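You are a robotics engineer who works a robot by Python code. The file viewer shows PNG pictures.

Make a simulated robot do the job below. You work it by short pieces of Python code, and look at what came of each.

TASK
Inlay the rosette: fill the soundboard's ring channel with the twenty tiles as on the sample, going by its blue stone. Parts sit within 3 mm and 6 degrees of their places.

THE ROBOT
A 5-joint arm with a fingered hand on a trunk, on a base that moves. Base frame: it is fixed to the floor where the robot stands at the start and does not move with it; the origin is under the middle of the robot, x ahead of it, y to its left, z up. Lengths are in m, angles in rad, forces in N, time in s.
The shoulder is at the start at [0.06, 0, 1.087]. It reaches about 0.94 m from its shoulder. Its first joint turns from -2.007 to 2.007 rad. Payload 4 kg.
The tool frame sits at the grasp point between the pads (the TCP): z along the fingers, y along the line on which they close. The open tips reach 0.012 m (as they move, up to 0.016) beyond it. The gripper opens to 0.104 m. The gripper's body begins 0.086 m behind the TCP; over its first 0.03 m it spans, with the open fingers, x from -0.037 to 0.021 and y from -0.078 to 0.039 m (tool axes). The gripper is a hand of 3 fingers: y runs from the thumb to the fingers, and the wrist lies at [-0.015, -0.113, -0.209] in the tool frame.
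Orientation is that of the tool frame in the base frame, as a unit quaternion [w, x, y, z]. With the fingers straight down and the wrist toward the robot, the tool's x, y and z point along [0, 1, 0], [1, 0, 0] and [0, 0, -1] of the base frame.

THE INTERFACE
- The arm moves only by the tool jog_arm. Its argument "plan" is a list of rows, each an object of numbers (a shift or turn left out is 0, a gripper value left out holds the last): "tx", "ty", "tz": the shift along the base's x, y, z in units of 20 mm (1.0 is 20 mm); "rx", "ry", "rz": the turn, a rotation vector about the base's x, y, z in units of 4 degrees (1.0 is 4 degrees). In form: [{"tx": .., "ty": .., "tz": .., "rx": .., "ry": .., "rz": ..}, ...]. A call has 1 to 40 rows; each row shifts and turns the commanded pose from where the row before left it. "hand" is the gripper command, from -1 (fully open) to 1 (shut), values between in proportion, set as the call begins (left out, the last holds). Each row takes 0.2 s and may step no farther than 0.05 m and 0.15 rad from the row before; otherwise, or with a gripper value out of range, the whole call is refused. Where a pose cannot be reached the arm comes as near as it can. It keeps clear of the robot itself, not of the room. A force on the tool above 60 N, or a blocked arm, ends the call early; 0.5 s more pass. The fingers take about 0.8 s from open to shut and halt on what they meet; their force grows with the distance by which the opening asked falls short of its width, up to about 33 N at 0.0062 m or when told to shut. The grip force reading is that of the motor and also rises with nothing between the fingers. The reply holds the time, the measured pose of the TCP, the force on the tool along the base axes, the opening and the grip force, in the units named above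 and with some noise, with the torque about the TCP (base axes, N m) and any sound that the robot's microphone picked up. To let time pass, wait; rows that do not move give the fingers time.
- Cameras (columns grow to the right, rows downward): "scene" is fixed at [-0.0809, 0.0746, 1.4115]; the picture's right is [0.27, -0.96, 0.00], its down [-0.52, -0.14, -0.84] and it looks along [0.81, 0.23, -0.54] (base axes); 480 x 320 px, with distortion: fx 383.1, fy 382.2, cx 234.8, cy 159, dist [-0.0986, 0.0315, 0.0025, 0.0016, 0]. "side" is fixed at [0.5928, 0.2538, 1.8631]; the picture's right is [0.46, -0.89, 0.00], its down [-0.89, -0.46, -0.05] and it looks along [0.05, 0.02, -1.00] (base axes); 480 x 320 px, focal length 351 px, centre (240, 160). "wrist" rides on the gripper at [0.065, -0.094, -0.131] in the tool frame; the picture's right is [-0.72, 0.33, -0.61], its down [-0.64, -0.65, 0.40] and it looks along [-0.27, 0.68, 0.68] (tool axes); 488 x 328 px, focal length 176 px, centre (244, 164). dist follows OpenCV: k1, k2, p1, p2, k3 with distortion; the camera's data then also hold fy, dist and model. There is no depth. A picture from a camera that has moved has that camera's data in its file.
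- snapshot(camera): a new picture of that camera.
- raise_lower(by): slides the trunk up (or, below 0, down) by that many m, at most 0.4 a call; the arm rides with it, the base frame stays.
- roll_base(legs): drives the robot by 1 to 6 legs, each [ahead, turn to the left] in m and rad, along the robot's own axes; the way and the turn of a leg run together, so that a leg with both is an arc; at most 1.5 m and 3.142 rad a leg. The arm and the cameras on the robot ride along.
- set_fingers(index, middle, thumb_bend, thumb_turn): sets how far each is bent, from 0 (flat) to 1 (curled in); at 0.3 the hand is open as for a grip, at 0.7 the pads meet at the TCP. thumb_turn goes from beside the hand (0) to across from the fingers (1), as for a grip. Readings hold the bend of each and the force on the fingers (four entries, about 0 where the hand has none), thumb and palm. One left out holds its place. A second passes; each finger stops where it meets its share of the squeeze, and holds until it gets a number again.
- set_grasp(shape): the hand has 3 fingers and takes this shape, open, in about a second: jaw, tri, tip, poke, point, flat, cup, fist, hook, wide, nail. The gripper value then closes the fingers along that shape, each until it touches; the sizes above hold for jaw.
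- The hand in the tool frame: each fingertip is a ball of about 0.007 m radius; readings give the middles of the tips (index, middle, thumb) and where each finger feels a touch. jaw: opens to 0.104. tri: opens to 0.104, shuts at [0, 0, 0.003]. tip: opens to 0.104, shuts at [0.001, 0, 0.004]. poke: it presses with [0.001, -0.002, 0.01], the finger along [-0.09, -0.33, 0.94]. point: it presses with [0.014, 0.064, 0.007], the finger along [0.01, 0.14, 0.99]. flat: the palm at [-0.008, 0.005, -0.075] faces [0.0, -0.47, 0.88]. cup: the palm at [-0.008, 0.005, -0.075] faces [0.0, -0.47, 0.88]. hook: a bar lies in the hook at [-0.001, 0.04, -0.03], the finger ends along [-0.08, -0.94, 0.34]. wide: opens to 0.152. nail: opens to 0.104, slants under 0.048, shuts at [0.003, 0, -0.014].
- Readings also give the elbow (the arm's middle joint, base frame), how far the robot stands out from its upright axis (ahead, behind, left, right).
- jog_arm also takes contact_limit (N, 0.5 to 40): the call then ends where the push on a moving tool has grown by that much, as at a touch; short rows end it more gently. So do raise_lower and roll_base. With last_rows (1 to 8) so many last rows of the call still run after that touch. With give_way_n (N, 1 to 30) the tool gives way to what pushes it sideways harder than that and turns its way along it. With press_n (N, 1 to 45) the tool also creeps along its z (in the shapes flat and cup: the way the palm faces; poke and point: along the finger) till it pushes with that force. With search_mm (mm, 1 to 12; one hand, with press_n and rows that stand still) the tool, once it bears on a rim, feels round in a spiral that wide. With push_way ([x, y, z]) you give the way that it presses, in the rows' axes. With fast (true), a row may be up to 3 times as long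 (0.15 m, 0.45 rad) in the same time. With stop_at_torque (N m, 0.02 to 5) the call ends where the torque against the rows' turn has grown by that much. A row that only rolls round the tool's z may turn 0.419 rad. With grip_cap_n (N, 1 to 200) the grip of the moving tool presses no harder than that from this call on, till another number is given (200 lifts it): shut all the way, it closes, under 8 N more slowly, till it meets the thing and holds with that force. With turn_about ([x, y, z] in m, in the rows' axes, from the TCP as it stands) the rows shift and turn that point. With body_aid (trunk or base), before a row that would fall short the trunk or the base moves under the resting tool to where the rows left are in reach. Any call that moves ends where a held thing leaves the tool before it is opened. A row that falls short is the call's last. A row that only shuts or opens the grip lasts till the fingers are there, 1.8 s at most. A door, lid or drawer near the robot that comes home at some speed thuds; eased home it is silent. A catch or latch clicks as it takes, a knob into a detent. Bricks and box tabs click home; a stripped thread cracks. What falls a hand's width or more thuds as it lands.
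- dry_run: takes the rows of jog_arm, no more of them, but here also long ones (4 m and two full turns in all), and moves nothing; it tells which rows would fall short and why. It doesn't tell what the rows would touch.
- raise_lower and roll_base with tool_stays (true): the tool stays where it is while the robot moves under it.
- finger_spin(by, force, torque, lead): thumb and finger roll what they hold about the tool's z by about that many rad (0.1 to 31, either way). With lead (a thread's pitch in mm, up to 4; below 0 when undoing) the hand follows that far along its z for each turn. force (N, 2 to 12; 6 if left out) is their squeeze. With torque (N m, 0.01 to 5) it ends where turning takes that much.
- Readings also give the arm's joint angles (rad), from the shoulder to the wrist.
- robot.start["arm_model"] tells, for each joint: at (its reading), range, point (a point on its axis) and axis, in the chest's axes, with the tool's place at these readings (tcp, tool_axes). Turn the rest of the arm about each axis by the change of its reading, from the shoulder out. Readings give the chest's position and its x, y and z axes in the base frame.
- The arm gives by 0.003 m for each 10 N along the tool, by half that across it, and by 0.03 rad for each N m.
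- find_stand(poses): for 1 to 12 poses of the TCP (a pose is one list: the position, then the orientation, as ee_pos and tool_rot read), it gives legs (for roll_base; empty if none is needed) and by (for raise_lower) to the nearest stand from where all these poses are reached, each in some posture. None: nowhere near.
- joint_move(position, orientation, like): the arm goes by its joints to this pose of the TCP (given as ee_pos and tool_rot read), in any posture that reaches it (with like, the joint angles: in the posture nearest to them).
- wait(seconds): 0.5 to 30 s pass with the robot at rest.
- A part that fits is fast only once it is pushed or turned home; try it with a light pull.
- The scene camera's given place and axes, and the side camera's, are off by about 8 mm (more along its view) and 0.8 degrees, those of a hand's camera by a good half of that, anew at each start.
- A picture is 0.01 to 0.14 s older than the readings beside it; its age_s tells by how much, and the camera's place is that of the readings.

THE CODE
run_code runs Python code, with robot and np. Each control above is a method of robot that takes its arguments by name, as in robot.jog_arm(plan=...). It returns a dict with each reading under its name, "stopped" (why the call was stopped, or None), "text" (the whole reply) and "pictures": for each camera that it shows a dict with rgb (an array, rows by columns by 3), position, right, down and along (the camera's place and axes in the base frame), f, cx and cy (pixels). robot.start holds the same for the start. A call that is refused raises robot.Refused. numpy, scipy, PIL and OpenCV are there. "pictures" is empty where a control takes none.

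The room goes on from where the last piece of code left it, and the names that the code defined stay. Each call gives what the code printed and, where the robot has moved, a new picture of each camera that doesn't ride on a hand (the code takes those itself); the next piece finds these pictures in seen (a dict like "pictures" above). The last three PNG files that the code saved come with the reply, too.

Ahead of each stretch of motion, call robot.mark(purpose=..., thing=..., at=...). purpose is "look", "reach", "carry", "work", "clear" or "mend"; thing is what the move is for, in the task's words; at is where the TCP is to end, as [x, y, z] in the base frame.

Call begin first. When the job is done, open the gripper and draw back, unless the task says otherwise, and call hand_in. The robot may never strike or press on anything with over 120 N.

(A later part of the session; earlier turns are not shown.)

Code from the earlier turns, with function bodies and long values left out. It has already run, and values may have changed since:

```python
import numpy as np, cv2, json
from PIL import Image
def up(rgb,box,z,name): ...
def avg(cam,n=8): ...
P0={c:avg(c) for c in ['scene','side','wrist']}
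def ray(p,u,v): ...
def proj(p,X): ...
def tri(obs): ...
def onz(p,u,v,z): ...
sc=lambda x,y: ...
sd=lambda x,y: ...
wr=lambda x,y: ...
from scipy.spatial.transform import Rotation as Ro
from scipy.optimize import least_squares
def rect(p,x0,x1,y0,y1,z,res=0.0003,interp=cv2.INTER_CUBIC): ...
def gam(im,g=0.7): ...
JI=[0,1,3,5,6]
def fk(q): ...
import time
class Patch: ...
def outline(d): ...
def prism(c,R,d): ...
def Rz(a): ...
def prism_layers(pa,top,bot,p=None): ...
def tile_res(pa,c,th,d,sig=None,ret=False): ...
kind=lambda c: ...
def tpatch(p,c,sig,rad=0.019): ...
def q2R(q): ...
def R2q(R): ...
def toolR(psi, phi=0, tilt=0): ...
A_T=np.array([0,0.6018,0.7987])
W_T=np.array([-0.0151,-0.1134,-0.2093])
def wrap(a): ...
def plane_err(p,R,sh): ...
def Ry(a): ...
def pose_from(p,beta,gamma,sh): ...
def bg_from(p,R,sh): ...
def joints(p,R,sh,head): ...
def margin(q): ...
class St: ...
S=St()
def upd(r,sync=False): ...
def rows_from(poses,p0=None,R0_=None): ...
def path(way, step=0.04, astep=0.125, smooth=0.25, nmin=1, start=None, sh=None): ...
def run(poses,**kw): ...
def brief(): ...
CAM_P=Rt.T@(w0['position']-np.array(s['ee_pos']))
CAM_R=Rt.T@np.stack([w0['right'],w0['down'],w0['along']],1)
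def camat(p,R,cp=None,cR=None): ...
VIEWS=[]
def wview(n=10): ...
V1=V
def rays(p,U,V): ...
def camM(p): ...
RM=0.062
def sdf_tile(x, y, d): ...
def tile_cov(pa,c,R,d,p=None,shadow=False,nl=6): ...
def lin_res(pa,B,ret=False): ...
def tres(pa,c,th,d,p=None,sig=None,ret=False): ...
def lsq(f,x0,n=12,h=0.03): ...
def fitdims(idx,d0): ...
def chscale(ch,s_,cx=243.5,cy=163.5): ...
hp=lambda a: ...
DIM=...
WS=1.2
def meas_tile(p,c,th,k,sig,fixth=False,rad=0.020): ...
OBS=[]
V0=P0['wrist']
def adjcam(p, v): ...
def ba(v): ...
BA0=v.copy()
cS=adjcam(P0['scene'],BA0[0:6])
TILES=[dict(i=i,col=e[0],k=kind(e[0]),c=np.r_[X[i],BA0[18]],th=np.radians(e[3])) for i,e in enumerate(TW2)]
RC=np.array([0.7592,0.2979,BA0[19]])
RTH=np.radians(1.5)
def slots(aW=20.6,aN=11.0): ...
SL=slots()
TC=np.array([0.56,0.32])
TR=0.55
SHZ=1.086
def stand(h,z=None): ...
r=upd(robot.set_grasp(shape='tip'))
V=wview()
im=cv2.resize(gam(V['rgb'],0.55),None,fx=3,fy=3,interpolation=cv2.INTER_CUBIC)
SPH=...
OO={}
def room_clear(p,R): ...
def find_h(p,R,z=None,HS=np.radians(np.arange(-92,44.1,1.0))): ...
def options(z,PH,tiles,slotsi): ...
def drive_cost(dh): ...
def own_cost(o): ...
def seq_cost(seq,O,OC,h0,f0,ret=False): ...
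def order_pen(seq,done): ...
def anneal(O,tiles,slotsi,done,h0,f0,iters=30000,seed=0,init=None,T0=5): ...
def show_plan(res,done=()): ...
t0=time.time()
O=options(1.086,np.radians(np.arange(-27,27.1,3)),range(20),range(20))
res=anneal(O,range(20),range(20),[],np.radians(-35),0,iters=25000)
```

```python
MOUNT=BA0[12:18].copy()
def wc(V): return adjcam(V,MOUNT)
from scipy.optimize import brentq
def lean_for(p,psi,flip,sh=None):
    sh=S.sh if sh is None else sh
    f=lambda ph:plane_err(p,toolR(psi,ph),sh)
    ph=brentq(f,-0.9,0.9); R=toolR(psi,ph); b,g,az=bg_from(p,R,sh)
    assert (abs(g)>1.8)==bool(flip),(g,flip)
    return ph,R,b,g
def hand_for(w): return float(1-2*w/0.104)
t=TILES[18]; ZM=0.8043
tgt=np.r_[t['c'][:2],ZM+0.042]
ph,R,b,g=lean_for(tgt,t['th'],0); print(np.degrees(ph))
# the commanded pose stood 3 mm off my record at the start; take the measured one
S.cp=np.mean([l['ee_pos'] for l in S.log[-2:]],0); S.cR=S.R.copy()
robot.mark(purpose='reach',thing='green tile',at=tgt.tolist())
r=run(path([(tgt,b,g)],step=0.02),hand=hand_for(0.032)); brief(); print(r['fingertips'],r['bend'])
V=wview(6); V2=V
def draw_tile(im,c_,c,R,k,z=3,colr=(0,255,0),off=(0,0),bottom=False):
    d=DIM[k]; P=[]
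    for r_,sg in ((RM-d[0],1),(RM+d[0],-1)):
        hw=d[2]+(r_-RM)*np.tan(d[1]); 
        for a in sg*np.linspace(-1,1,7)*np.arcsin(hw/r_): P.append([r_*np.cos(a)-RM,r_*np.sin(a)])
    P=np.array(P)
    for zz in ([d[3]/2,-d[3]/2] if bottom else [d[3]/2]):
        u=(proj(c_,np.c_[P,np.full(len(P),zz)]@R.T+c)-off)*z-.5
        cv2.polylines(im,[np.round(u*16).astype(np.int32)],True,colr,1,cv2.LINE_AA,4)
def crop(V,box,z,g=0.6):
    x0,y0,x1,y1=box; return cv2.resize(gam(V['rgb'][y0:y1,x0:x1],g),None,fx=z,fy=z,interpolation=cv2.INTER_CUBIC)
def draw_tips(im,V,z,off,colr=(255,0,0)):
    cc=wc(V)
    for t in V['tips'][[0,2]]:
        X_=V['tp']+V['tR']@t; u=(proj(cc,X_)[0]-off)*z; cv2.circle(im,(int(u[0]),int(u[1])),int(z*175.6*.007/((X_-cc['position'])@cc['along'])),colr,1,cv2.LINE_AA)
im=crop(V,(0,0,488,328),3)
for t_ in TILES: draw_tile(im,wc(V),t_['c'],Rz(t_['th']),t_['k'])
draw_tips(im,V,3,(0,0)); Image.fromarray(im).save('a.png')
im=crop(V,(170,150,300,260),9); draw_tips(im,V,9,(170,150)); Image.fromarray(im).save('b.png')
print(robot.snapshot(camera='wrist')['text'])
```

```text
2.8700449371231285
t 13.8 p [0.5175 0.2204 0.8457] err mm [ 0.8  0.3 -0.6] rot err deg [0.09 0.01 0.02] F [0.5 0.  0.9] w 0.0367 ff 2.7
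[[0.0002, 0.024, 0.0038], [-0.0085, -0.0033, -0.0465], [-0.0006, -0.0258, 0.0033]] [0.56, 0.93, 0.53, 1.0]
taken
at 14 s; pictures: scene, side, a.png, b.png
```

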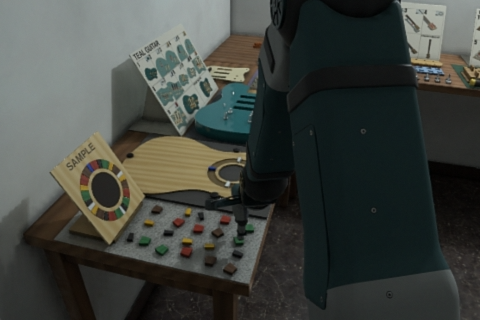

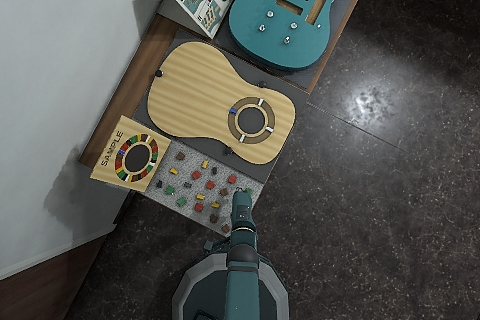

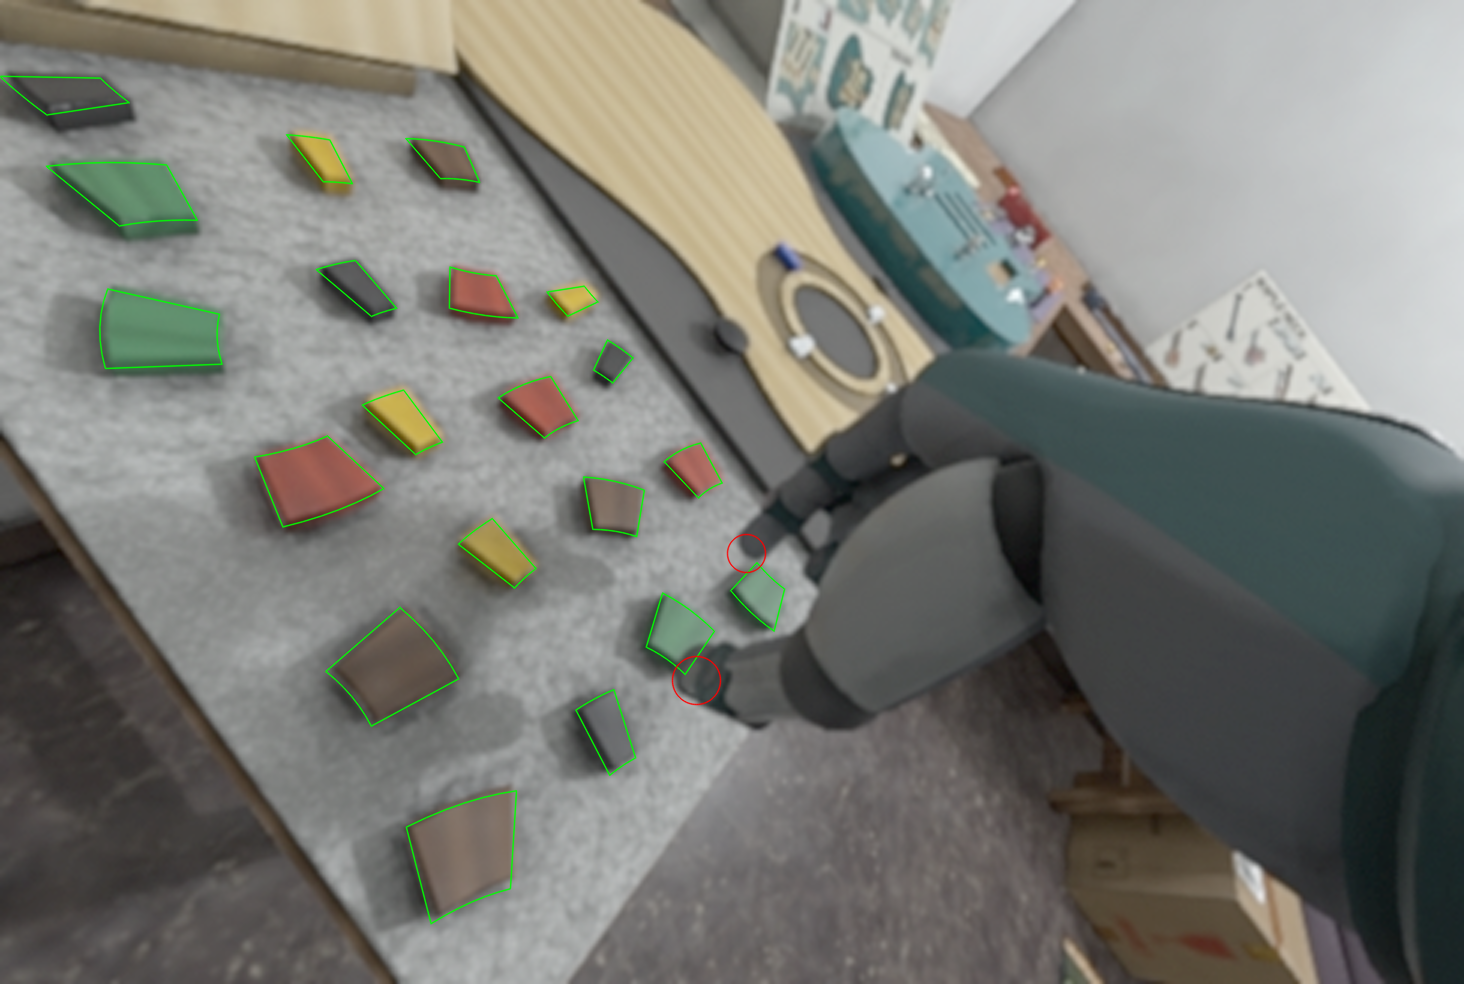

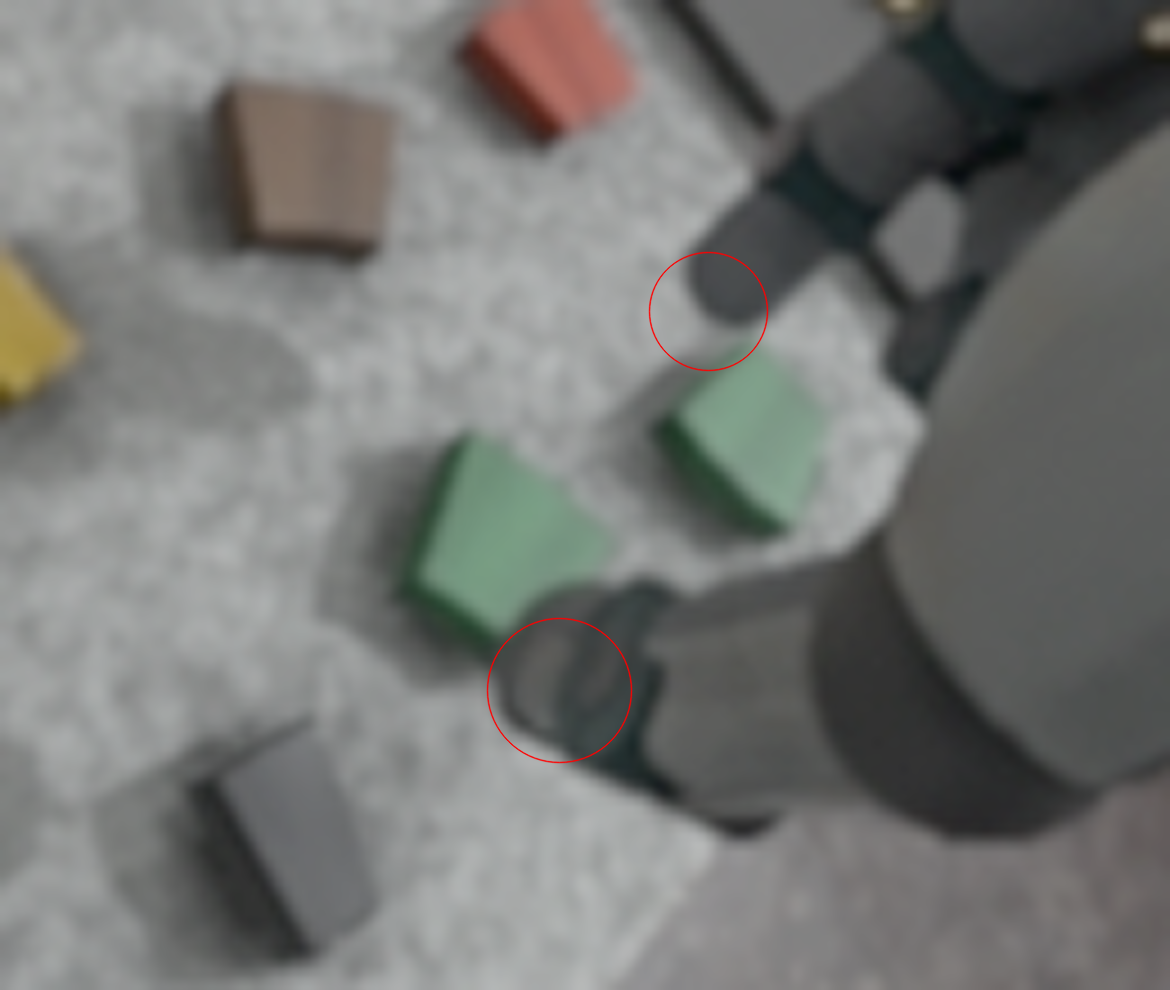

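```python
tgt=np.r_[TILES[18]['c'][:2],ZM+0.022]
ph,R,b,g=lean_for(tgt,TILES[18]['th'],0)
robot.mark(purpose='reach',thing='green tile',at=tgt.tolist())
r=run(path([(tgt,b,g)],step=0.012),contact_limit=3); brief(); print(r['fingertips'],r['bend'])
V2['tips']=S.tips.copy()
V=wview(6); V3=V
ims=[]
for V in (V2,V3):
    im=crop(V,(200,160,280,250),9); draw_tips(im,V,9,(200,160)); draw_tile(im,wc(V),TILES[18]['c'],Rz(TILES[18]['th']),'W',9,off=(200,160)); ims.append(im)
Image.fromarray(np.hstack(ims)).save('b.png')
sv=avg('scene',4); im=crop(sv,(215,200,275,260),14)
cc=adjcam(sv,BA0[:6])
for t in S.tips[[0,2]]:
    X_=S.p+S.R@t; u=(proj(cc,X_)[0]-(215,200))*14; cv2.circle(im,(int(u[0]),int(u[1])),int(14*383*.007/((X_-cc['position'])@cc['along'])),(255,0,0),1,cv2.LINE_AA)
Image.fromarray(im).save('a.png')
for V in VIEWS: print(V['tR'].T@(V['position']-V['tp']),np.degrees(Ro.from_matrix(V['tR'].T@camM(V)@CAM_R.T).as_rotvec()))
```

```text
t 15.1 p [0.5169 0.2236 0.8251] err mm [ 0.2  3.5 -1.2] rot err deg [0.08 0.   0.11] F [-0.2  0.3  0.8] w 0.0311 ff 0.2
[[-0.0003, 0.0223, 0.0039], [-0.0085, -0.0033, -0.0465], [-0.0001, -0.0245, 0.0028]] [0.57, 0.93, 0.58, 1.0]
[ 0.0654 -0.0939 -0.1314] [ 0.0274 -0.0022 -0.071 ]
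[ 0.0652 -0.093  -0.1314] [ 0.0636 -0.0058 -0.0572]
[ 0.0676 -0.0942 -0.1332] [-0.03   -0.0583  0.0351]
[ 0.0636 -0.0929 -0.1326] [0.0648 0.0188 0.0203]
at 15 s; pictures: scene, side, b.png, a.png
```

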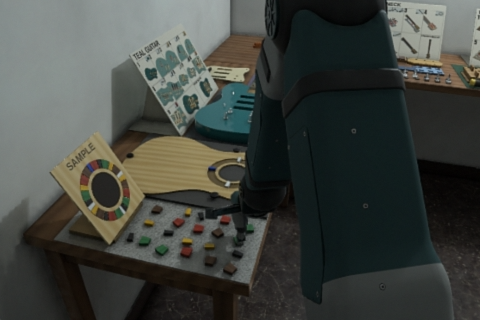

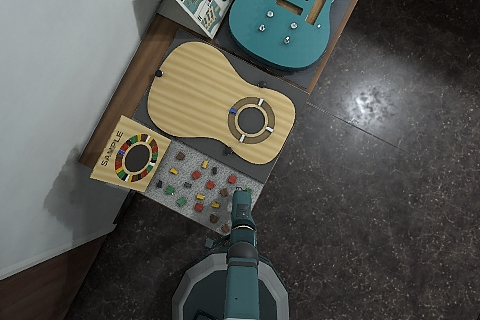

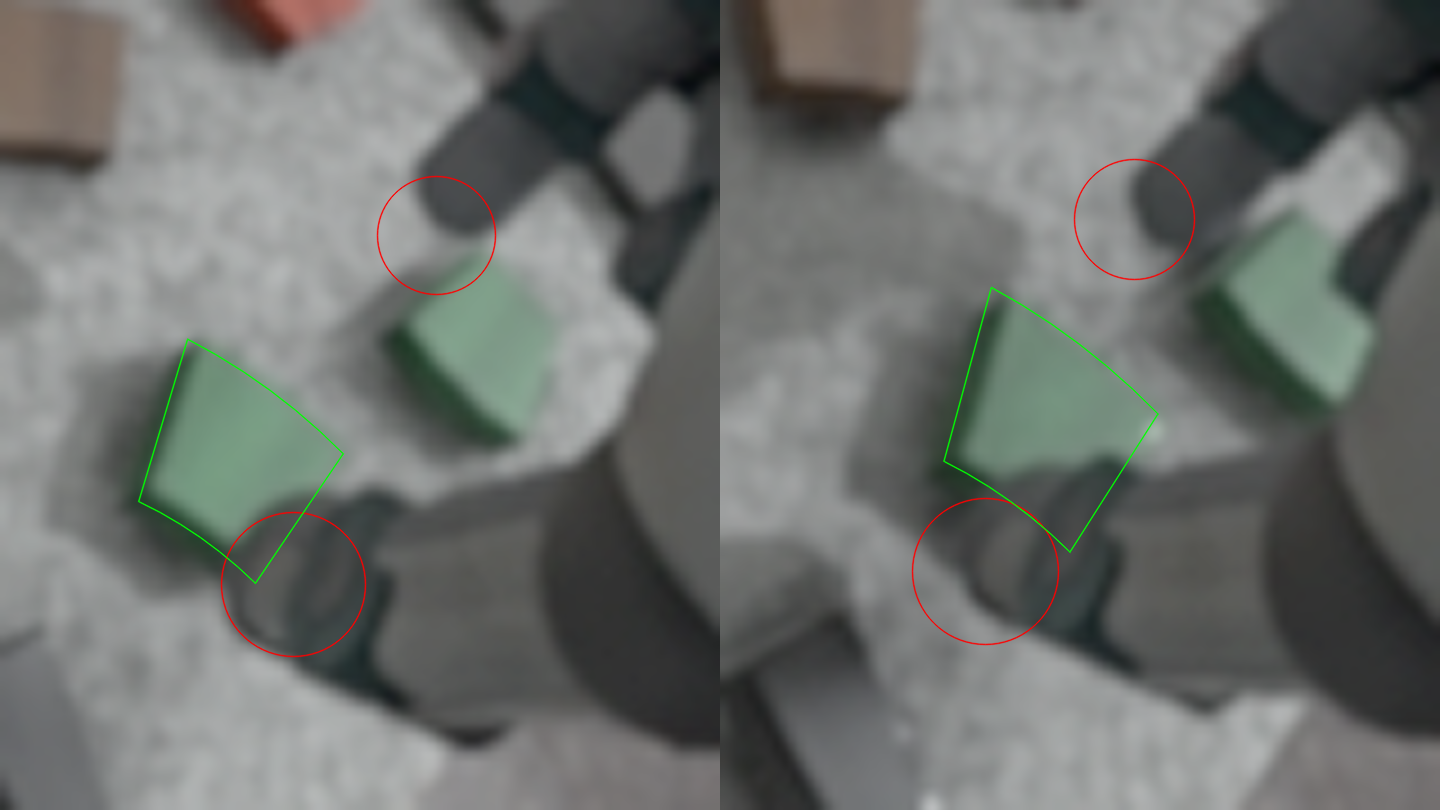

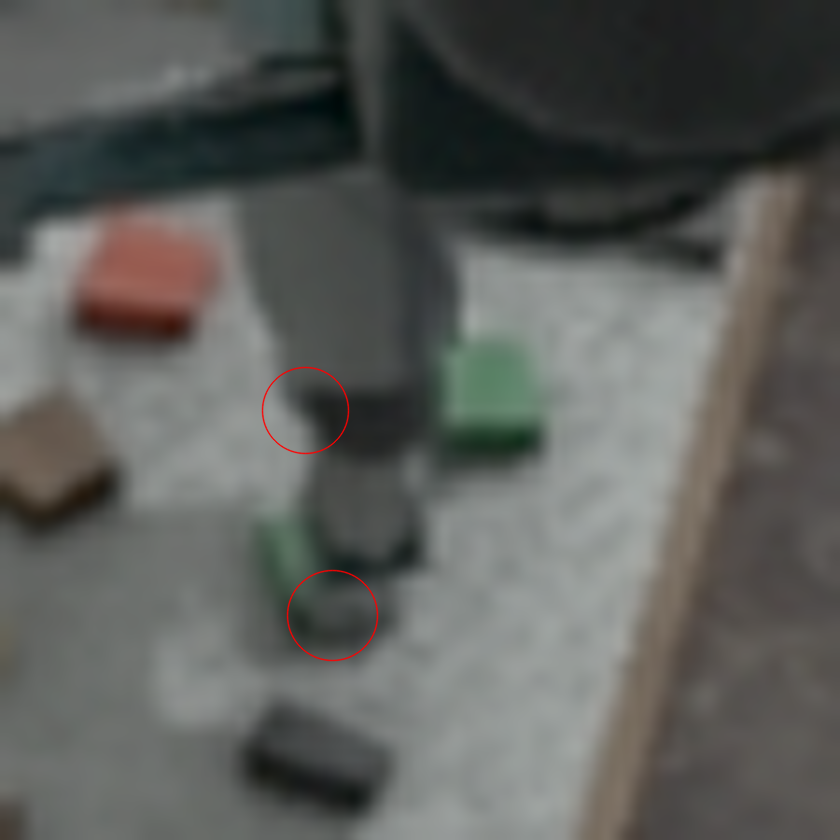

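```python
for l in S.log: print(l['clock'],l['ee_pos'],l['chest position'],l['chest axes'][2],np.array(l['joint angles'])[JI])
def cam_tool(p):
    R=camM(p)@CAM_R.T; return p['position']-R@CAM_P,R
CAM_P=np.array([0.0654,-0.0939,-0.1311])
for V in VIEWS: print(cam_tool(V)[0])
print('cmd',S.cp)
r=upd(robot.wait(seconds=0.5)); brief(); print(r['chest position'],r['joint angles'],r['fingertips'])
for i in range(3): print(cam_tool(robot.snapshot(camera='wrist')['pictures']['wrist'])[0])
```

```text
0.0 [0.5644, 0.019, 1.0205] [-0.0004, 0.0009, 1.0862] [0.0, 0.0001, 1.0] [-0.007  0.15   2.082  0.264  0.005]
2.0 [0.5352, 0.2221, 0.894] [-0.0004, 0.001, 1.0862] [0.0, 0.0002, 1.0] [-0.408  0.45   2.094 -0.047  0.   ]
3.0 [0.5341, 0.2227, 0.8943] [-0.0004, 0.001, 1.0862] [0.0, 0.0001, 1.0] [-0.41   0.45   2.096 -0.049  0.002]
13.8 [0.5175, 0.2204, 0.8457] [-0.0003, 0.0009, 1.0862] [0.0001, 0.0001, 1.0] [-0.415  0.539  2.161 -0.208  0.086]
15.1 [0.5169, 0.2236, 0.8251] [-0.0003, 0.001, 1.0862] [0.0001, 0.0002, 1.0] [-0.415  0.597  2.149 -0.255  0.087]
[0.5351 0.2222 0.8943]
[0.5349 0.2229 0.8945]
[0.5166 0.2221 0.848 ]
[0.5183 0.2222 0.8264]
cmd [0.5167 0.2201 0.8263]
t 15.6 p [0.5165 0.2235 0.8254] err mm [-0.2  3.4 -0.9] rot err deg [0.08 0.   0.11] F [0.3 0.6 0. ] w 0.0311 ff 0.1
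[-0.0004, 0.0009, 1.0862] [-0.415, 0.597, 0.0, 2.15, 0.0, -0.255, 0.087] [[-0.0003, 0.0223, 0.0039], [-0.0085, -0.0033, -0.0465], [-0.0001, -0.0245, 0.0028]]
[0.5179 0.2221 0.8267]
[0.5179 0.2221 0.8267]
[0.5179 0.2221 0.8267]
at 16 s; pictures: scene, side
```

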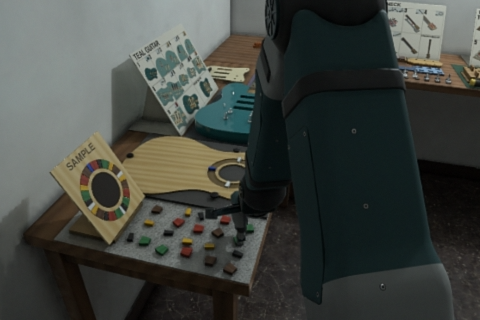

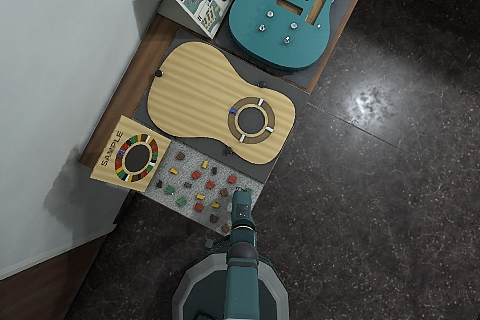

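```python
def fk_world(l):
    p,R,_=fk(np.array(l['joint angles'])[JI]); A=np.array(l['chest axes']).T
    return A@p+np.array(l['chest position']),A@R
for l in S.log: print('fk',fk_world(l)[0],'ee',l['ee_pos'])
def in_free(u,m=8):
    x,y=u; return m<x<235-0 and m<y<328-m and not (x>205 and y>200)
WOBS=[]
for vi,V in enumerate(VIEWS):
    cc=wc(V)
    for t in TILES:
        u=proj(cc,t['c'])[0]; rad=175.6*0.018/((t['c']-cc['position'])@cc['along'])
        if in_free(u,rad) and t['i'] not in(18,19):
            c,th,uv,sd_=meas_tile(cc,t['c'],t['th'],t['k'],WS,rad=0.018); WOBS.append((vi,t['i'],uv,th))
def pnp(vi):
    V=VIEWS[vi];ob=[o for o in WOBS if o[0]==vi]
    f=lambda v:np.concatenate([proj(adjcam(wc(V),v),TILES[o[1]]['c'])[0]-o[2] for o in ob])
    r=least_squares(f,np.zeros(6)); c=adjcam(wc(V),r.x); 
    P=np.array([TILES[o[1]]['c'] for o in ob])
    r2=least_squares(lambda v:f(np.r_[v,0,0,0]),np.zeros(3))
    print(vi,len(ob),'rms',r.fun.std().round(3),'shift mm',camM(V)@r.x[:3],'rot',camM(V)@r.x[3:],'| shift only',camM(V)@r2.x,r2.fun.std().round(3))
for vi in range(len(VIEWS)): pnp(vi)
```

```text
fk [0.5635 0.0197 1.0187] ee [0.5644, 0.019, 1.0205]
fk [0.5354 0.2231 0.894 ] ee [0.5352, 0.2221, 0.894]
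fk [0.5344 0.2239 0.8936] ee [0.5341, 0.2227, 0.8943]
fk [0.5163 0.2218 0.8457] ee [0.5175, 0.2204, 0.8457]
fk [0.5176 0.2225 0.8252] ee [0.5169, 0.2236, 0.8251]
fk [0.5171 0.2222 0.8249] ee [0.5165, 0.2235, 0.8254]
0 18 rms 0.121 shift mm [-0.4789  0.589   0.3545] rot [-0.1017 -0.047  -0.1267] | shift only [-0.0928  0.0417  0.1125] 0.189
1 18 rms 0.14 shift mm [-0.4712  0.6335  0.5385] rot [-0.1165 -0.0103 -0.1429] | shift only [-0.1975  0.0097  0.2078] 0.214
2 18 rms 0.413 shift mm [-1.108   0.7264 -0.6769] rot [-0.3526  0.0333 -0.1087] | shift only [-0.9174 -0.4708 -1.6302] 0.447
3 15 rms 0.533 shift mm [-1.5739  3.0112  0.646 ] rot [-0.6907 -0.085  -0.2131] | shift only [-0.8699  0.9317 -0.8382] 0.634
at 16 s; pictures: none, as the robot has not moved
```

```python
def shiftcam(p,t,w=(0,0,0),about=None):
    Rw=Ro.from_rotvec(np.radians(w)).as_matrix(); M=Rw@camM(p); q=dict(p); about=p['position'] if about is None else about
    q.update(position=Rw@(p['position']-about)+about+np.array(t)/1e3,right=M[:,0],down=M[:,1],along=M[:,2]); return q
WV=[V0]+VIEWS
ALLO=[(('sc' if p is P0['scene'] else 'sd' if p is P0['side'] else 0 if p is V0 else 1),i,uv) for p,i,uv in OBS if not(p is V1 and i<18)]+[(vi+1,i,uv) for vi,i,uv,th in WOBS]
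def ba2(v,free_f=True,st=1.0):
    cams={'sc':adjcam(P0['scene'],v[0:6]),'sd':adjcam(P0['side'],v[6:12])}
    E=v[70:].reshape(-1,6)
    for k,V in enumerate(WV):
        c=adjcam(shiftcam(V,E[k,:3],E[k,3:]),v[12:18]); c['f']=175.6*(1+v[68]/100); c['dist']=[v[69]/100,0,0,0,0]; cams[k]=c
    X=np.c_[v[20:68].reshape(-1,2),np.r_[np.full(20,v[18]),np.full(4,v[19])]]
    res=[(proj(cams[p],X[i])[0]-uv)/(0.2 if i<20 else 0.35) for p,i,uv in ALLO]
    return np.r_[np.concatenate(res),v[0:3]/[4,4,7],v[3:6]/.5,v[6:9]/[4,4,7],v[9:12]/.5,v[12:15]/[3,3,4.5],v[15:18]/.35,(E/[st,st,st,.1,.1,.1]).ravel(),v[68:70]/(2 if free_f else 1e-3)]
for ff in (False,True):
    R_=least_squares(ba2,np.r_[BA0,0,0,np.zeros(6*len(WV))],x_scale='jac',args=(ff,)); v=R_.x; sdv=np.sqrt(np.diag(np.linalg.inv(R_.jac.T@R_.jac)))
    print('cost',R_.cost,len(R_.fun),'f,k1',v[68:70],sdv[68:70]); print(v[:20]);print(sdv[:20]); print(v[70:].reshape(-1,6))
    print([ (k,np.std([R_.fun[2*j:2*j+2]*.2 for j,o in enumerate(ALLO) if o[0]==k]).round(3)) for k in ['sc','sd',0,1,2,3,4]])
    if not ff: BA1=v.copy()
```

```text
cost 162.96921397848158 308 f,k1 [-0.  0.] [0.001 0.001]
[-0.3585 -3.6423  0.9657  0.0004  0.6865 -0.0669  0.017   2.0581 -5.0902 -0.4308  0.0525  0.0202 -2.8618  1.0496  2.0668  0.2094 -0.0559  0.0628  0.811
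  0.8213]
[2.5656 2.6848 3.3101 0.1457 0.2033 0.1554 3.6113 3.6662 4.4046 0.2413 0.2283 0.2221 2.2642 2.1476 3.5163 0.1716 0.1493 0.1674 0.0038 0.004 ]
[[ 0.3957  0.2198 -0.4892  0.0351 -0.0027  0.0761]
 [ 0.1996 -0.3495  0.1744  0.1118 -0.032  -0.0118]
 [ 0.1904 -0.3376  0.3646  0.0992 -0.0003 -0.0261]
 [-0.3176 -0.5865 -0.7499 -0.057   0.0285  0.0161]
 [-0.4777  1.0572  0.4217 -0.1708  0.0029 -0.0407]]
[('sc', np.float64(0.14)), ('sd', np.float64(0.251)), (0, np.float64(0.166)), (1, np.float64(0.19)), (2, np.float64(0.214)), (3, np.float64(0.231)), (4, np.float64(0.306))]
cost 162.15282939829748 308 f,k1 [-0.6386  0.0008] [0.5859 0.2009]
[-0.143  -3.9657  1.36   -0.0232  0.653  -0.0442 -0.1205  2.3309 -4.2735 -0.4345  0.0359  0.0289 -2.8356  0.5233  2.7978  0.1046 -0.0872  0.0555  0.8114
  0.8218]
[2.6329 2.7015 3.3489 0.1469 0.206  0.1605 3.6155 3.6734 4.4478 0.2415 0.2298 0.223  2.2835 2.2095 3.5817 0.1938 0.171  0.171  0.0039 0.004 ]
[[ 0.4873  0.0654 -0.5094  0.024  -0.0032  0.0593]
 [ 0.2751 -0.2803  0.1144  0.1108 -0.0333 -0.005 ]
 [ 0.237  -0.2599  0.3153  0.0948 -0.0084 -0.0218]
 [-0.3814 -0.5694 -0.7189 -0.0512  0.0357  0.0177]
 [-0.6299  1.0556  0.5252 -0.1645  0.016  -0.0395]]
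[('sc', np.float64(0.142)), ('sd', np.float64(0.249)), (0, np.float64(0.163)), (1, np.float64(0.19)), (2, np.float64(0.214)), (3, np.float64(0.231)), (4, np.float64(0.306))]
at 16 s; pictures: none, as the robot has not moved
```

```python
MOUNT=BA1[12:18].copy(); Xn=BA1[20:68].reshape(-1,2)
for t in TILES: t['c']=np.r_[Xn[t['i']],BA1[18]]
RC=np.r_[Xn[20:].mean(0),BA1[19]]
def polymask(polys,grow=2):
    m=np.zeros((328*4,488*4),np.uint8)
    for P in polys: cv2.fillPoly(m,[np.round(np.array(P)*4).astype(np.int32)],255)
    m=cv2.dilate(m,cv2.getStructuringElement(cv2.MORPH_ELLIPSE,(int(8*grow)+1,)*2))
    return 1-cv2.resize(m,(488,328),interpolation=cv2.INTER_AREA)/255.
f9=lambda P:[(200+(x-720)/9,160+y/9) for x,y in P]
PALM=[(268,208),(275,185),(290,168),(285,150),(300,128),(312,117),(488,135),(488,328),(400,328),(345,208),(290,238),(275,243)]
M_OPEN=polymask([f9([(960,560),(965,520),(990,485),(1050,465),(1110,458),(1140,478),(1290,455),(1340,430),(1440,700),(1210,712),(1130,680),(1040,640),(985,605)]),
  f9([(1135,185),(1140,225),(1170,247),(1205,240),(1260,185),(1310,150),(1440,60),(1600,-200),(1500,-260),(1255,35),(1215,95),(1150,155)]),f9([(1340,280),(1390,200),(1440,170),(1440,330),(1375,325)]),PALM])
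def masked(pa,M):
    x0,y0,x1,y1=pa.box; pa.wt=pa.wt*M[y0:y1,x0:x1].ravel(); return pa
def meas_loose(V,t,M=None):
    cc=wc(V); c=t['c'].copy(); pa=masked(tpatch(cc,c,WS,rad=0.019),M_OPEN if M is None else M)
    x,cost,H,r=lsq(lambda v:tres(pa,c+[v[0]/1e3,v[1]/1e3,0],t['th']+v[2]/10,DIM[t['k']]),[0,0,0])
    return c+[x[0]/1e3,x[1]/1e3,0],t['th']+x[2]/10
for V in (V2,V3):
    c,th=meas_loose(V,TILES[18]); p_,R=cam_tool(V); print(c,np.degrees(th),'tile-tcp',c-p_,'yaw',np.degrees(np.arctan2(R[1,1],R[0,1])))
mid=S.tips[[0,2]].mean(0); d=c-(p_+R@mid); print(d)
tgt=S.cp+[d[0],d[1],-0.003]
ph,R,b,g=lean_for(tgt,TILES[18]['th'],0)
poses=[(tgt,R)]+[(tgt-[0,0,0.0015*k],R) for k in range(1,12)]
robot.mark(purpose='reach',thing='green tile',at=[tgt[0],tgt[1],0.816])
r=run(poses,contact_limit=2); brief(); print(r['text'])
V=wview(6); V4=V; print(cam_tool(V)[0])
im=crop(V,(200,160,280,250),11); draw_tips(im,V,11,(200,160)); draw_tile(im,wc(V),c,Rz(th),'W',11,off=(200,160)); Image.fromarray(im).save('a.png')
```

```text
[0.5153 0.2196 0.811 ] 21.056492032401913 tile-tcp [-0.0013 -0.0025 -0.037 ] yaw 19.756222315248625
[0.5153 0.2186 0.811 ] 18.914251188469443 tile-tcp [-0.003  -0.0035 -0.0154] yaw 19.864516561700704
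[-0.002  -0.0031 -0.012 ]
STOPPED stopped in row 8: the force on the tool changed by as much as was asked; the commanded pose now lies on the row's line, as far along as the tool got
t 17.7 p [0.5143 0.2187 0.8148] err mm [0. 0. 0.] rot err deg [0. 0. 0.] F [-0.2  0.2  0.9] w 0.0312 ff 0.1
clock: 17.7
ee_pos: [0.5143, 0.2187, 0.8148]
tool_rot: [-0.02, 0.574, 0.818, 0.015]
wrist_force: [-0.2, 0.2, 0.9]
wrist_torque: [0.01, 0.03, -0.02]
grip_width: 0.0312
finger_force: 0.1
shape: tip
bend: [0.57, 0.93, 0.58, 1.0]
finger forces: [0.1, 0.0, 0.0, 0.1, 0.9, 0.0]
fingertips: [[-0.0003, 0.0223, 0.0039], [-0.0085, -0.0033, -0.0465], [-0.0001, -0.0245, 0.0028]]
touch: [-, -, [0.004, -0.0282, 0.0122]]
joint angles: [-0.414, 0.621, 0.0, 2.157, 0.0, -0.284, 0.084]
elbow: [0.2711, 0.0932, 1.3402]
joints allow a turn about the tool's z of: [0.0, 0.0]
trunk travel left (down, up): [-0.6, 0.39]
robot x, y, heading: [0.0005, 0.0026, -0.008]
stands out: [0.563, 0.286, 0.326, 0.326]
chest position: [-0.0004, 0.0009, 1.0862]
chest axes: [[1.0, 0.0, 0.0], [0.0, 1.0, -0.0001], [0.0, 0.0001, 1.0]]
stopped in row 8: the force on the tool changed by as much as was asked; the commanded pose now lies on the row's line, as far along as the tool got
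[0.5151 0.2198 0.8167]
at 18 s; pictures: scene, side, a.png
```

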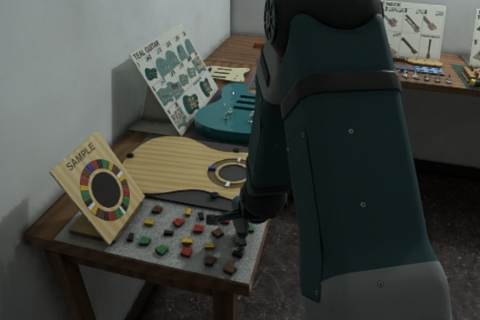

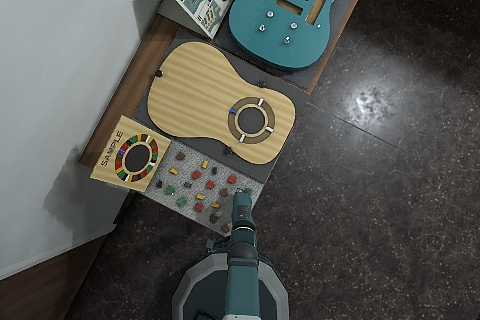

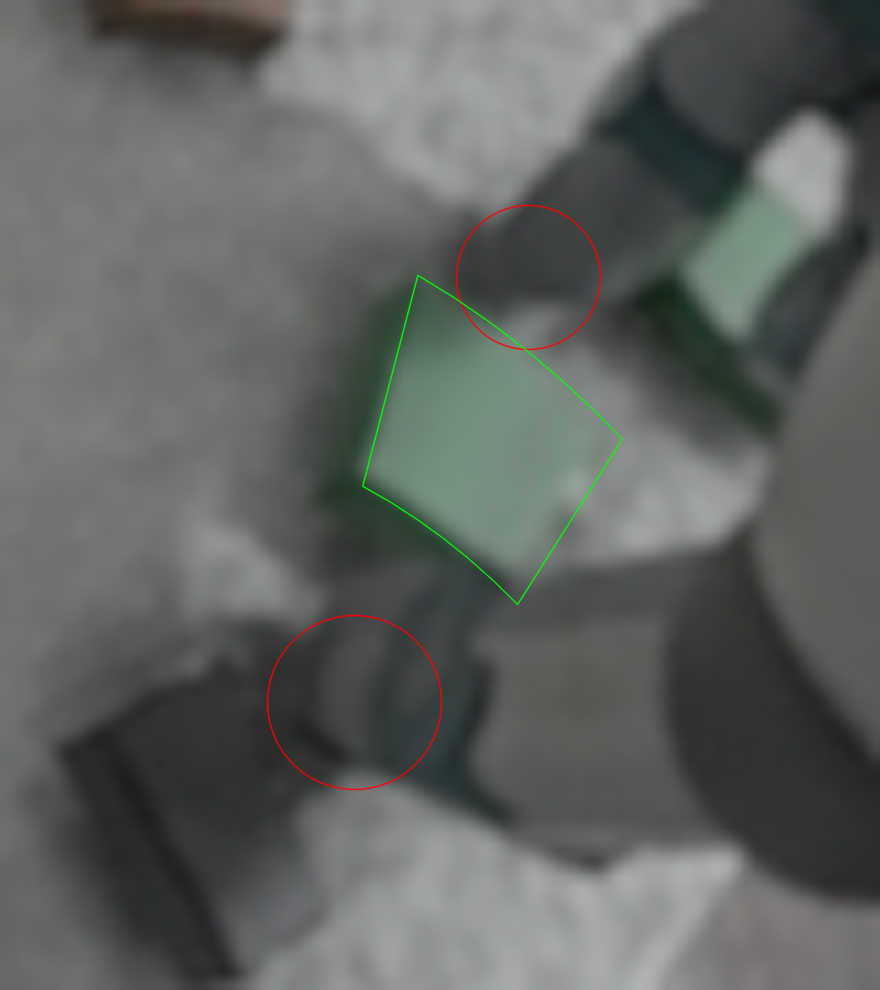

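```python
def fix_view(V):
    V['tp'],V['tR']=cam_tool(V); return V
for V in VIEWS: fix_view(V)
def wview(n=6):
    p=avg('wrist',n); fix_view(p); p['tips']=S.tips.copy(); p['t']=S.r['clock']; p['q']=S.q.copy(); p['ee']=S.p.copy(); p['cp']=S.cp.copy(); p['fk']=fk_world(S.log[-1])[0]
    VIEWS.append(p); return p
S.cp=tgt-[0,0,0.0085]; S.cR=R.copy()
robot.mark(purpose='reach',thing='green tile',at=S.cp.tolist())
r=run([(S.cp+[0,0,0.0005],S.cR),(S.cp+[0,0,0.0005],S.cR)],hand=1,grip_cap_n=5); brief(); print(r['text'])
V=wview(6); V5=V; print(V['tp'],V['fk'])
im=crop(V,(200,160,280,250),11); draw_tips(im,V,11,(200,160)); draw_tile(im,wc(V),c,Rz(th),'W',11,off=(200,160)); Image.fromarray(im).save('a.png')
```

```text
t 18.6 p [0.5145 0.2192 0.8153] err mm [-0.2  2.2  0. ] rot err deg [ 0.17 -0.03  0.11] F [-1.  -0.1  0.4] w 0.0136 ff 4.9
clock: 18.6
ee_pos: [0.5145, 0.2192, 0.8153]
tool_rot: [-0.02, 0.574, 0.818, 0.015]
wrist_force: [-1.0, -0.1, 0.4]
wrist_torque: [-0.01, -0.02, 0.01]
grip_width: 0.0136
finger_force: 4.9
shape: tip
bend: [0.62, 0.93, 0.65, 1.0]
finger forces: [2.3, 0.0, 0.0, 0.1, 2.6, 0.1]
fingertips: [[0.0002, 0.0161, 0.0037], [-0.0085, -0.0033, -0.0465], [0.0, -0.0169, 0.0047]]
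touch: [[-0.0004, 0.0111, 0.0049], -, [0.0001, -0.0136, 0.006]]
joint angles: [-0.414, 0.62, 0.0, 2.157, 0.0, -0.283, 0.086]
elbow: [0.2676, 0.0928, 1.3436]
joints allow a turn about the tool's z of: [0.0, 0.0]
trunk travel left (down, up): [-0.6, 0.39]
robot x, y, heading: [0.0005, 0.0026, -0.008]
stands out: [0.563, 0.286, 0.326, 0.326]
chest position: [-0.0005, 0.0009, 1.0862]
chest axes: [[1.0, 0.0, 0.0001], [0.0, 1.0, -0.0001], [-0.0001, 0.0001, 1.0]]
[0.5156 0.2199 0.8163] [0.5136 0.2201 0.8146]
at 19 s; pictures: scene, side, a.png
```

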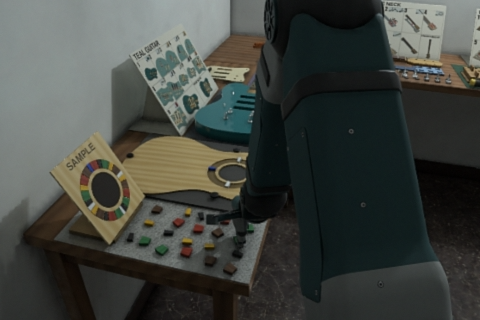

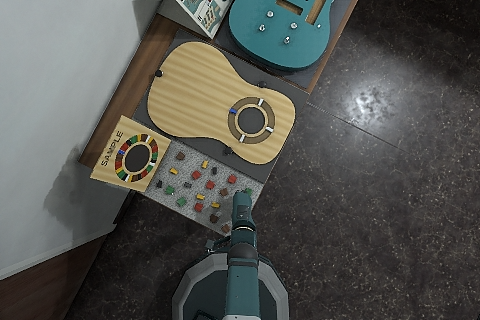

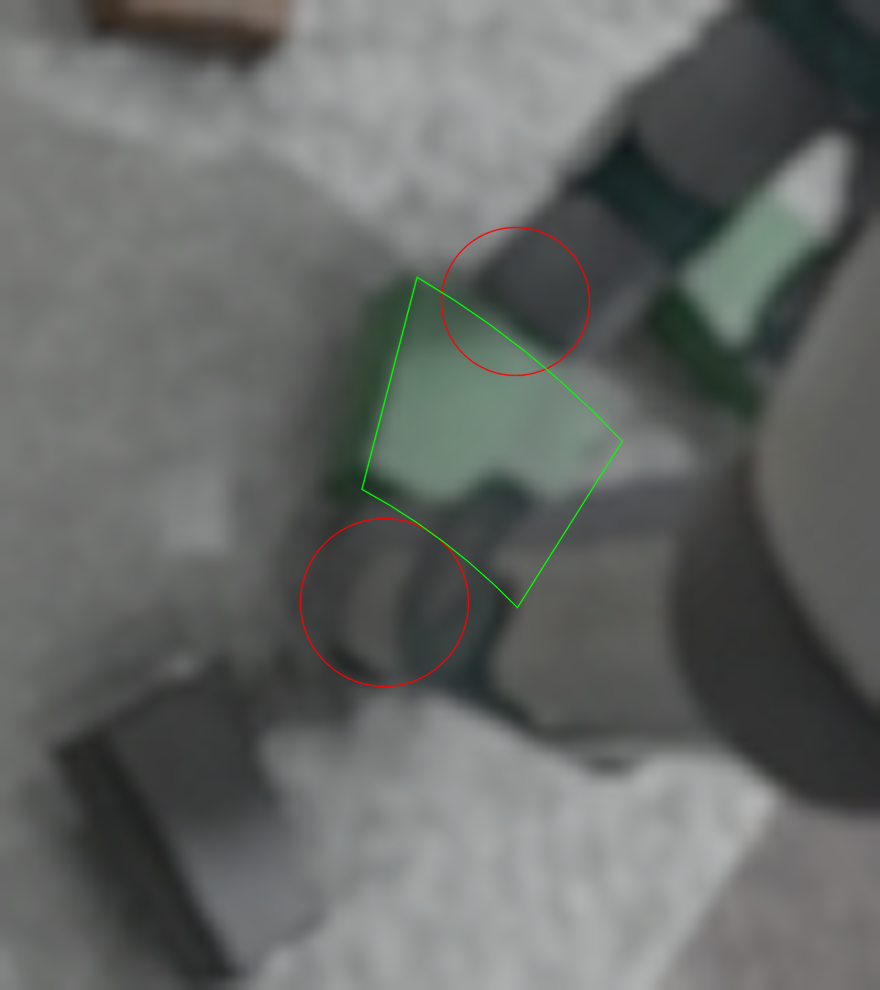

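```python
b,g,az=bg_from(S.cp,S.cR,S.sh)
tgt=S.cp+[0,0,0.05]
robot.mark(purpose='carry',thing='green tile',at=tgt.tolist())
r=run(path([(tgt,b,g)],step=0.012)); brief(); print(r['fingertips'],r['finger forces'],r.get('touch'))
V=wview(10); V6=V; print(V['tp'],V['fk'])
im=crop(V,(200,160,280,250),11); draw_tips(im,V,11,(200,160))
Rr=V5['tR'].T@Rz(th); cr=V5['tR'].T@(c-V5['tp']); print(cr)
draw_tile(im,wc(V),V['tp']+V['tR']@cr,V['tR']@Rr,'W',11,off=(200,160),bottom=True); Image.fromarray(im).save('a.png')
Image.fromarray(crop(V,(200,160,280,250),11)).save('b.png')
```

```text
t 20.2 p [0.5131 0.219  0.8648] err mm [-1.6  2.  -0.5] rot err deg [ 0.04 -0.23  0.43] F [0.7 0.1 0.8] w 0.0143 ff 4.7
[[-0.0004, 0.0157, 0.0043], [-0.0087, -0.0018, -0.0571], [0.0007, -0.0165, 0.0028]] [5.5, 0.0, 0.0, 0.0, 5.2, 0.0] [[-0.0004, 0.0095, 0.004], None, [-0.0006, -0.0108, 0.005]]
[0.5142 0.2194 0.866 ] [0.5124 0.2193 0.8639]
[-0.0013 -0.0007  0.0052]
at 20 s; pictures: scene, side, a.png, b.png
```

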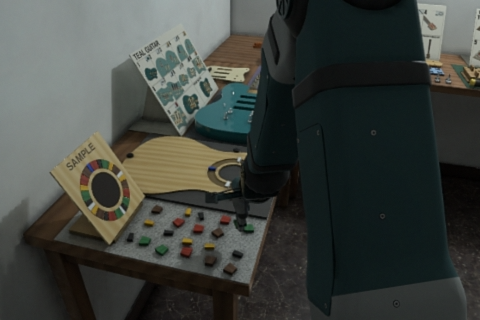

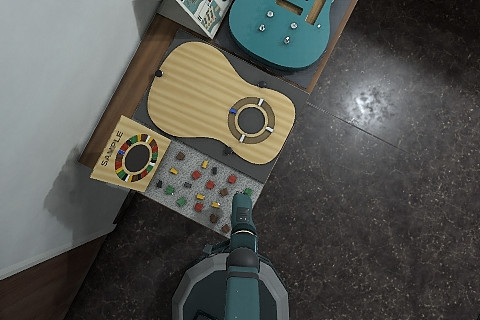

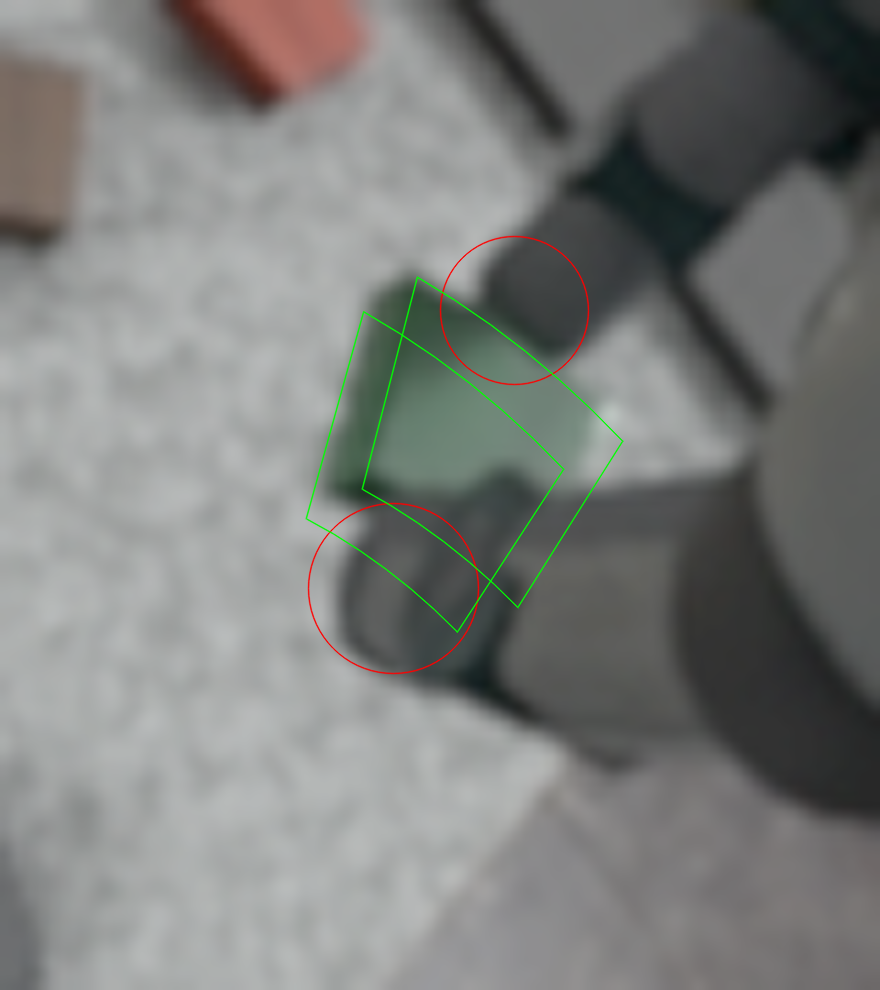

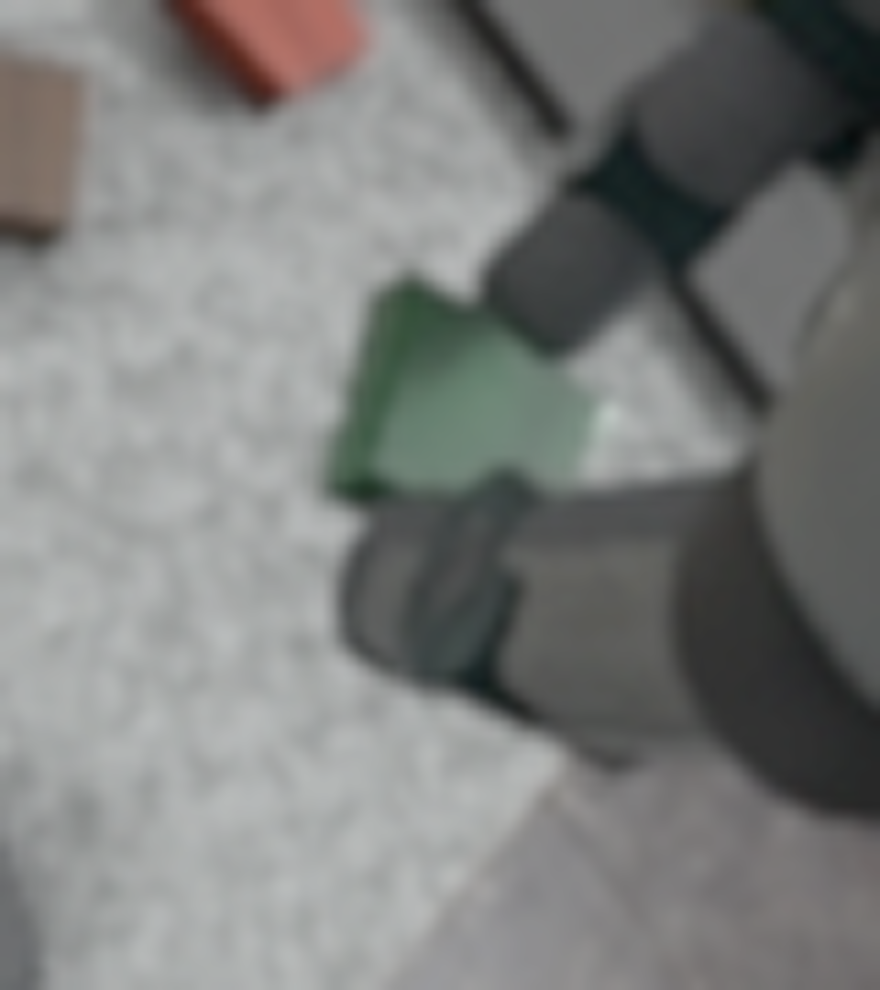

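```python
f11=lambda P:[(200+x/11,160+y/11) for x,y in P]
M_HELD=polymask([f11([(342,600),(352,540),(385,500),(460,490),(505,468),(535,490),(750,470),(880,400),(880,820),(610,770),(480,700),(400,680),(350,640)]),
  f11([(483,285),(500,325),(550,355),(590,335),(650,270),(760,160),(1000,0),(800,-100),(620,110),(560,185),(500,240)]),PALM],grow=1.5)
def lin_basis(pa):
    if not hasattr(pa,'gu'):
        pa.gu,pa.gv=np.meshgrid(np.linspace(-1,1,pa.w),np.linspace(-1,1,pa.h))
    return pa.gu,pa.gv
def hres(pa,c,R,d,ret=False):
    sil,top=tile_cov(pa,c,R,d); u,v=lin_basis(pa)
    bg,tp,sd_=pa.down(1-sil),pa.down(top),pa.down(sil-top)
    return lin_res(pa,[bg,bg*u,bg*v,tp,tp*u,tp*v,tp*u*u*.5,tp*u*v*.5,tp*v*v*.5,sd_,sd_*v*.3],ret)
def meas_held(V,k,cr,Rr,free=(0,1,5),show=None,M=None,d=None):
    cc=wc(V); c=V['tp']+V['tR']@cr; R=V['tR']@Rr; d=DIM[k] if d is None else d
    pa=tpatch(cc,c,WS,rad=0.019)
    big=d+np.array([.004,0,.004,.002]); pa.wt=pa.down(tile_cov(pa,c,R,big)[0],0.5).ravel(); masked(pa,M_HELD if M is None else M)
    def un(v):
        x=np.zeros(6);x[list(free)]=v
        return c+R@x[:3]/1e3,R@Ro.from_rotvec(x[3:]/10).as_matrix()
    x,cost,H,r=lsq(lambda v:hres(pa,*un(v),d),np.zeros(len(free)),n=20)
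    c2,R2=un(x); sd_=np.sqrt(np.diag(np.linalg.inv(H)))*r.std()*3
    if show:
        m,C=hres(pa,c2,R2,d,True); w=pa.wt.reshape(m.shape[:2])[...,None]
        Image.fromarray(gam(cv2.resize(np.clip(np.hstack([pa.im,m*w,128+3*(pa.im-m)*w]),0,255).astype(np.uint8),None,fx=10,fy=10,interpolation=cv2.INTER_CUBIC))).save(show)
    return V['tR'].T@(c2-V['tp']),V['tR'].T@R2,x,sd_,cost
for free in [(0,1,5),(0,1,3,5),(0,1,2,5),(0,1,2,3,4,5)]:
    o=meas_held(V6,'W',cr,Rr,free,show='a.png' if free==(0,1,5) else None); print(free,o[0]*1e3,o[2],o[3],o[4])
o=meas_held(V6,'W',cr,Rr); H_=dict(i=18,n=2,k='W',cr=o[0],Rr=o[1],side=0)
def slot_pose(n,da=0,dr=0):
    a=SL[n]['a']+RTH+da; return RC+(0.061+dr)*np.array([np.cos(a),np.sin(a),0]),Rz(a)
c_,Rs=slot_pose(2); Rt=Rs@H_['Rr'].T; pt_=c_-Rt@H_['cr']; print(pt_,np.degrees([o[0] for o in find_h(pt_,Rt)]))
```

```text
(0, 1, 5) [-1.2881  1.521   5.2296] [2.241  0.0318 0.2408] [0.1187 0.061  0.0949] 17878.814378125408
(0, 1, 3, 5) [-1.1269  2.038   5.2375] [ 2.7559  0.2002 -2.8365 -0.2757] [0.1143 0.0767 0.224  0.1092] 15951.292488829336
(0, 1, 2, 5) [-6.1106 10.1845 17.609 ] [ 10.9573  -4.0417 -12.615    0.7452] [0.5373 0.2711 0.755  0.087 ] 12186.002853300024
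(0, 1, 2, 3, 4, 5) [-7.6128 13.0468 20.8474] [ 13.8368  -5.3396 -15.9276  -1.6217  -1.6334   0.7044] [0.5052 0.2466 0.6687 0.1666 0.2765 0.1309] 9329.252084821483
[0.7951 0.3407 0.8266] [-27.0432]
at 20 s; pictures: a.png
```

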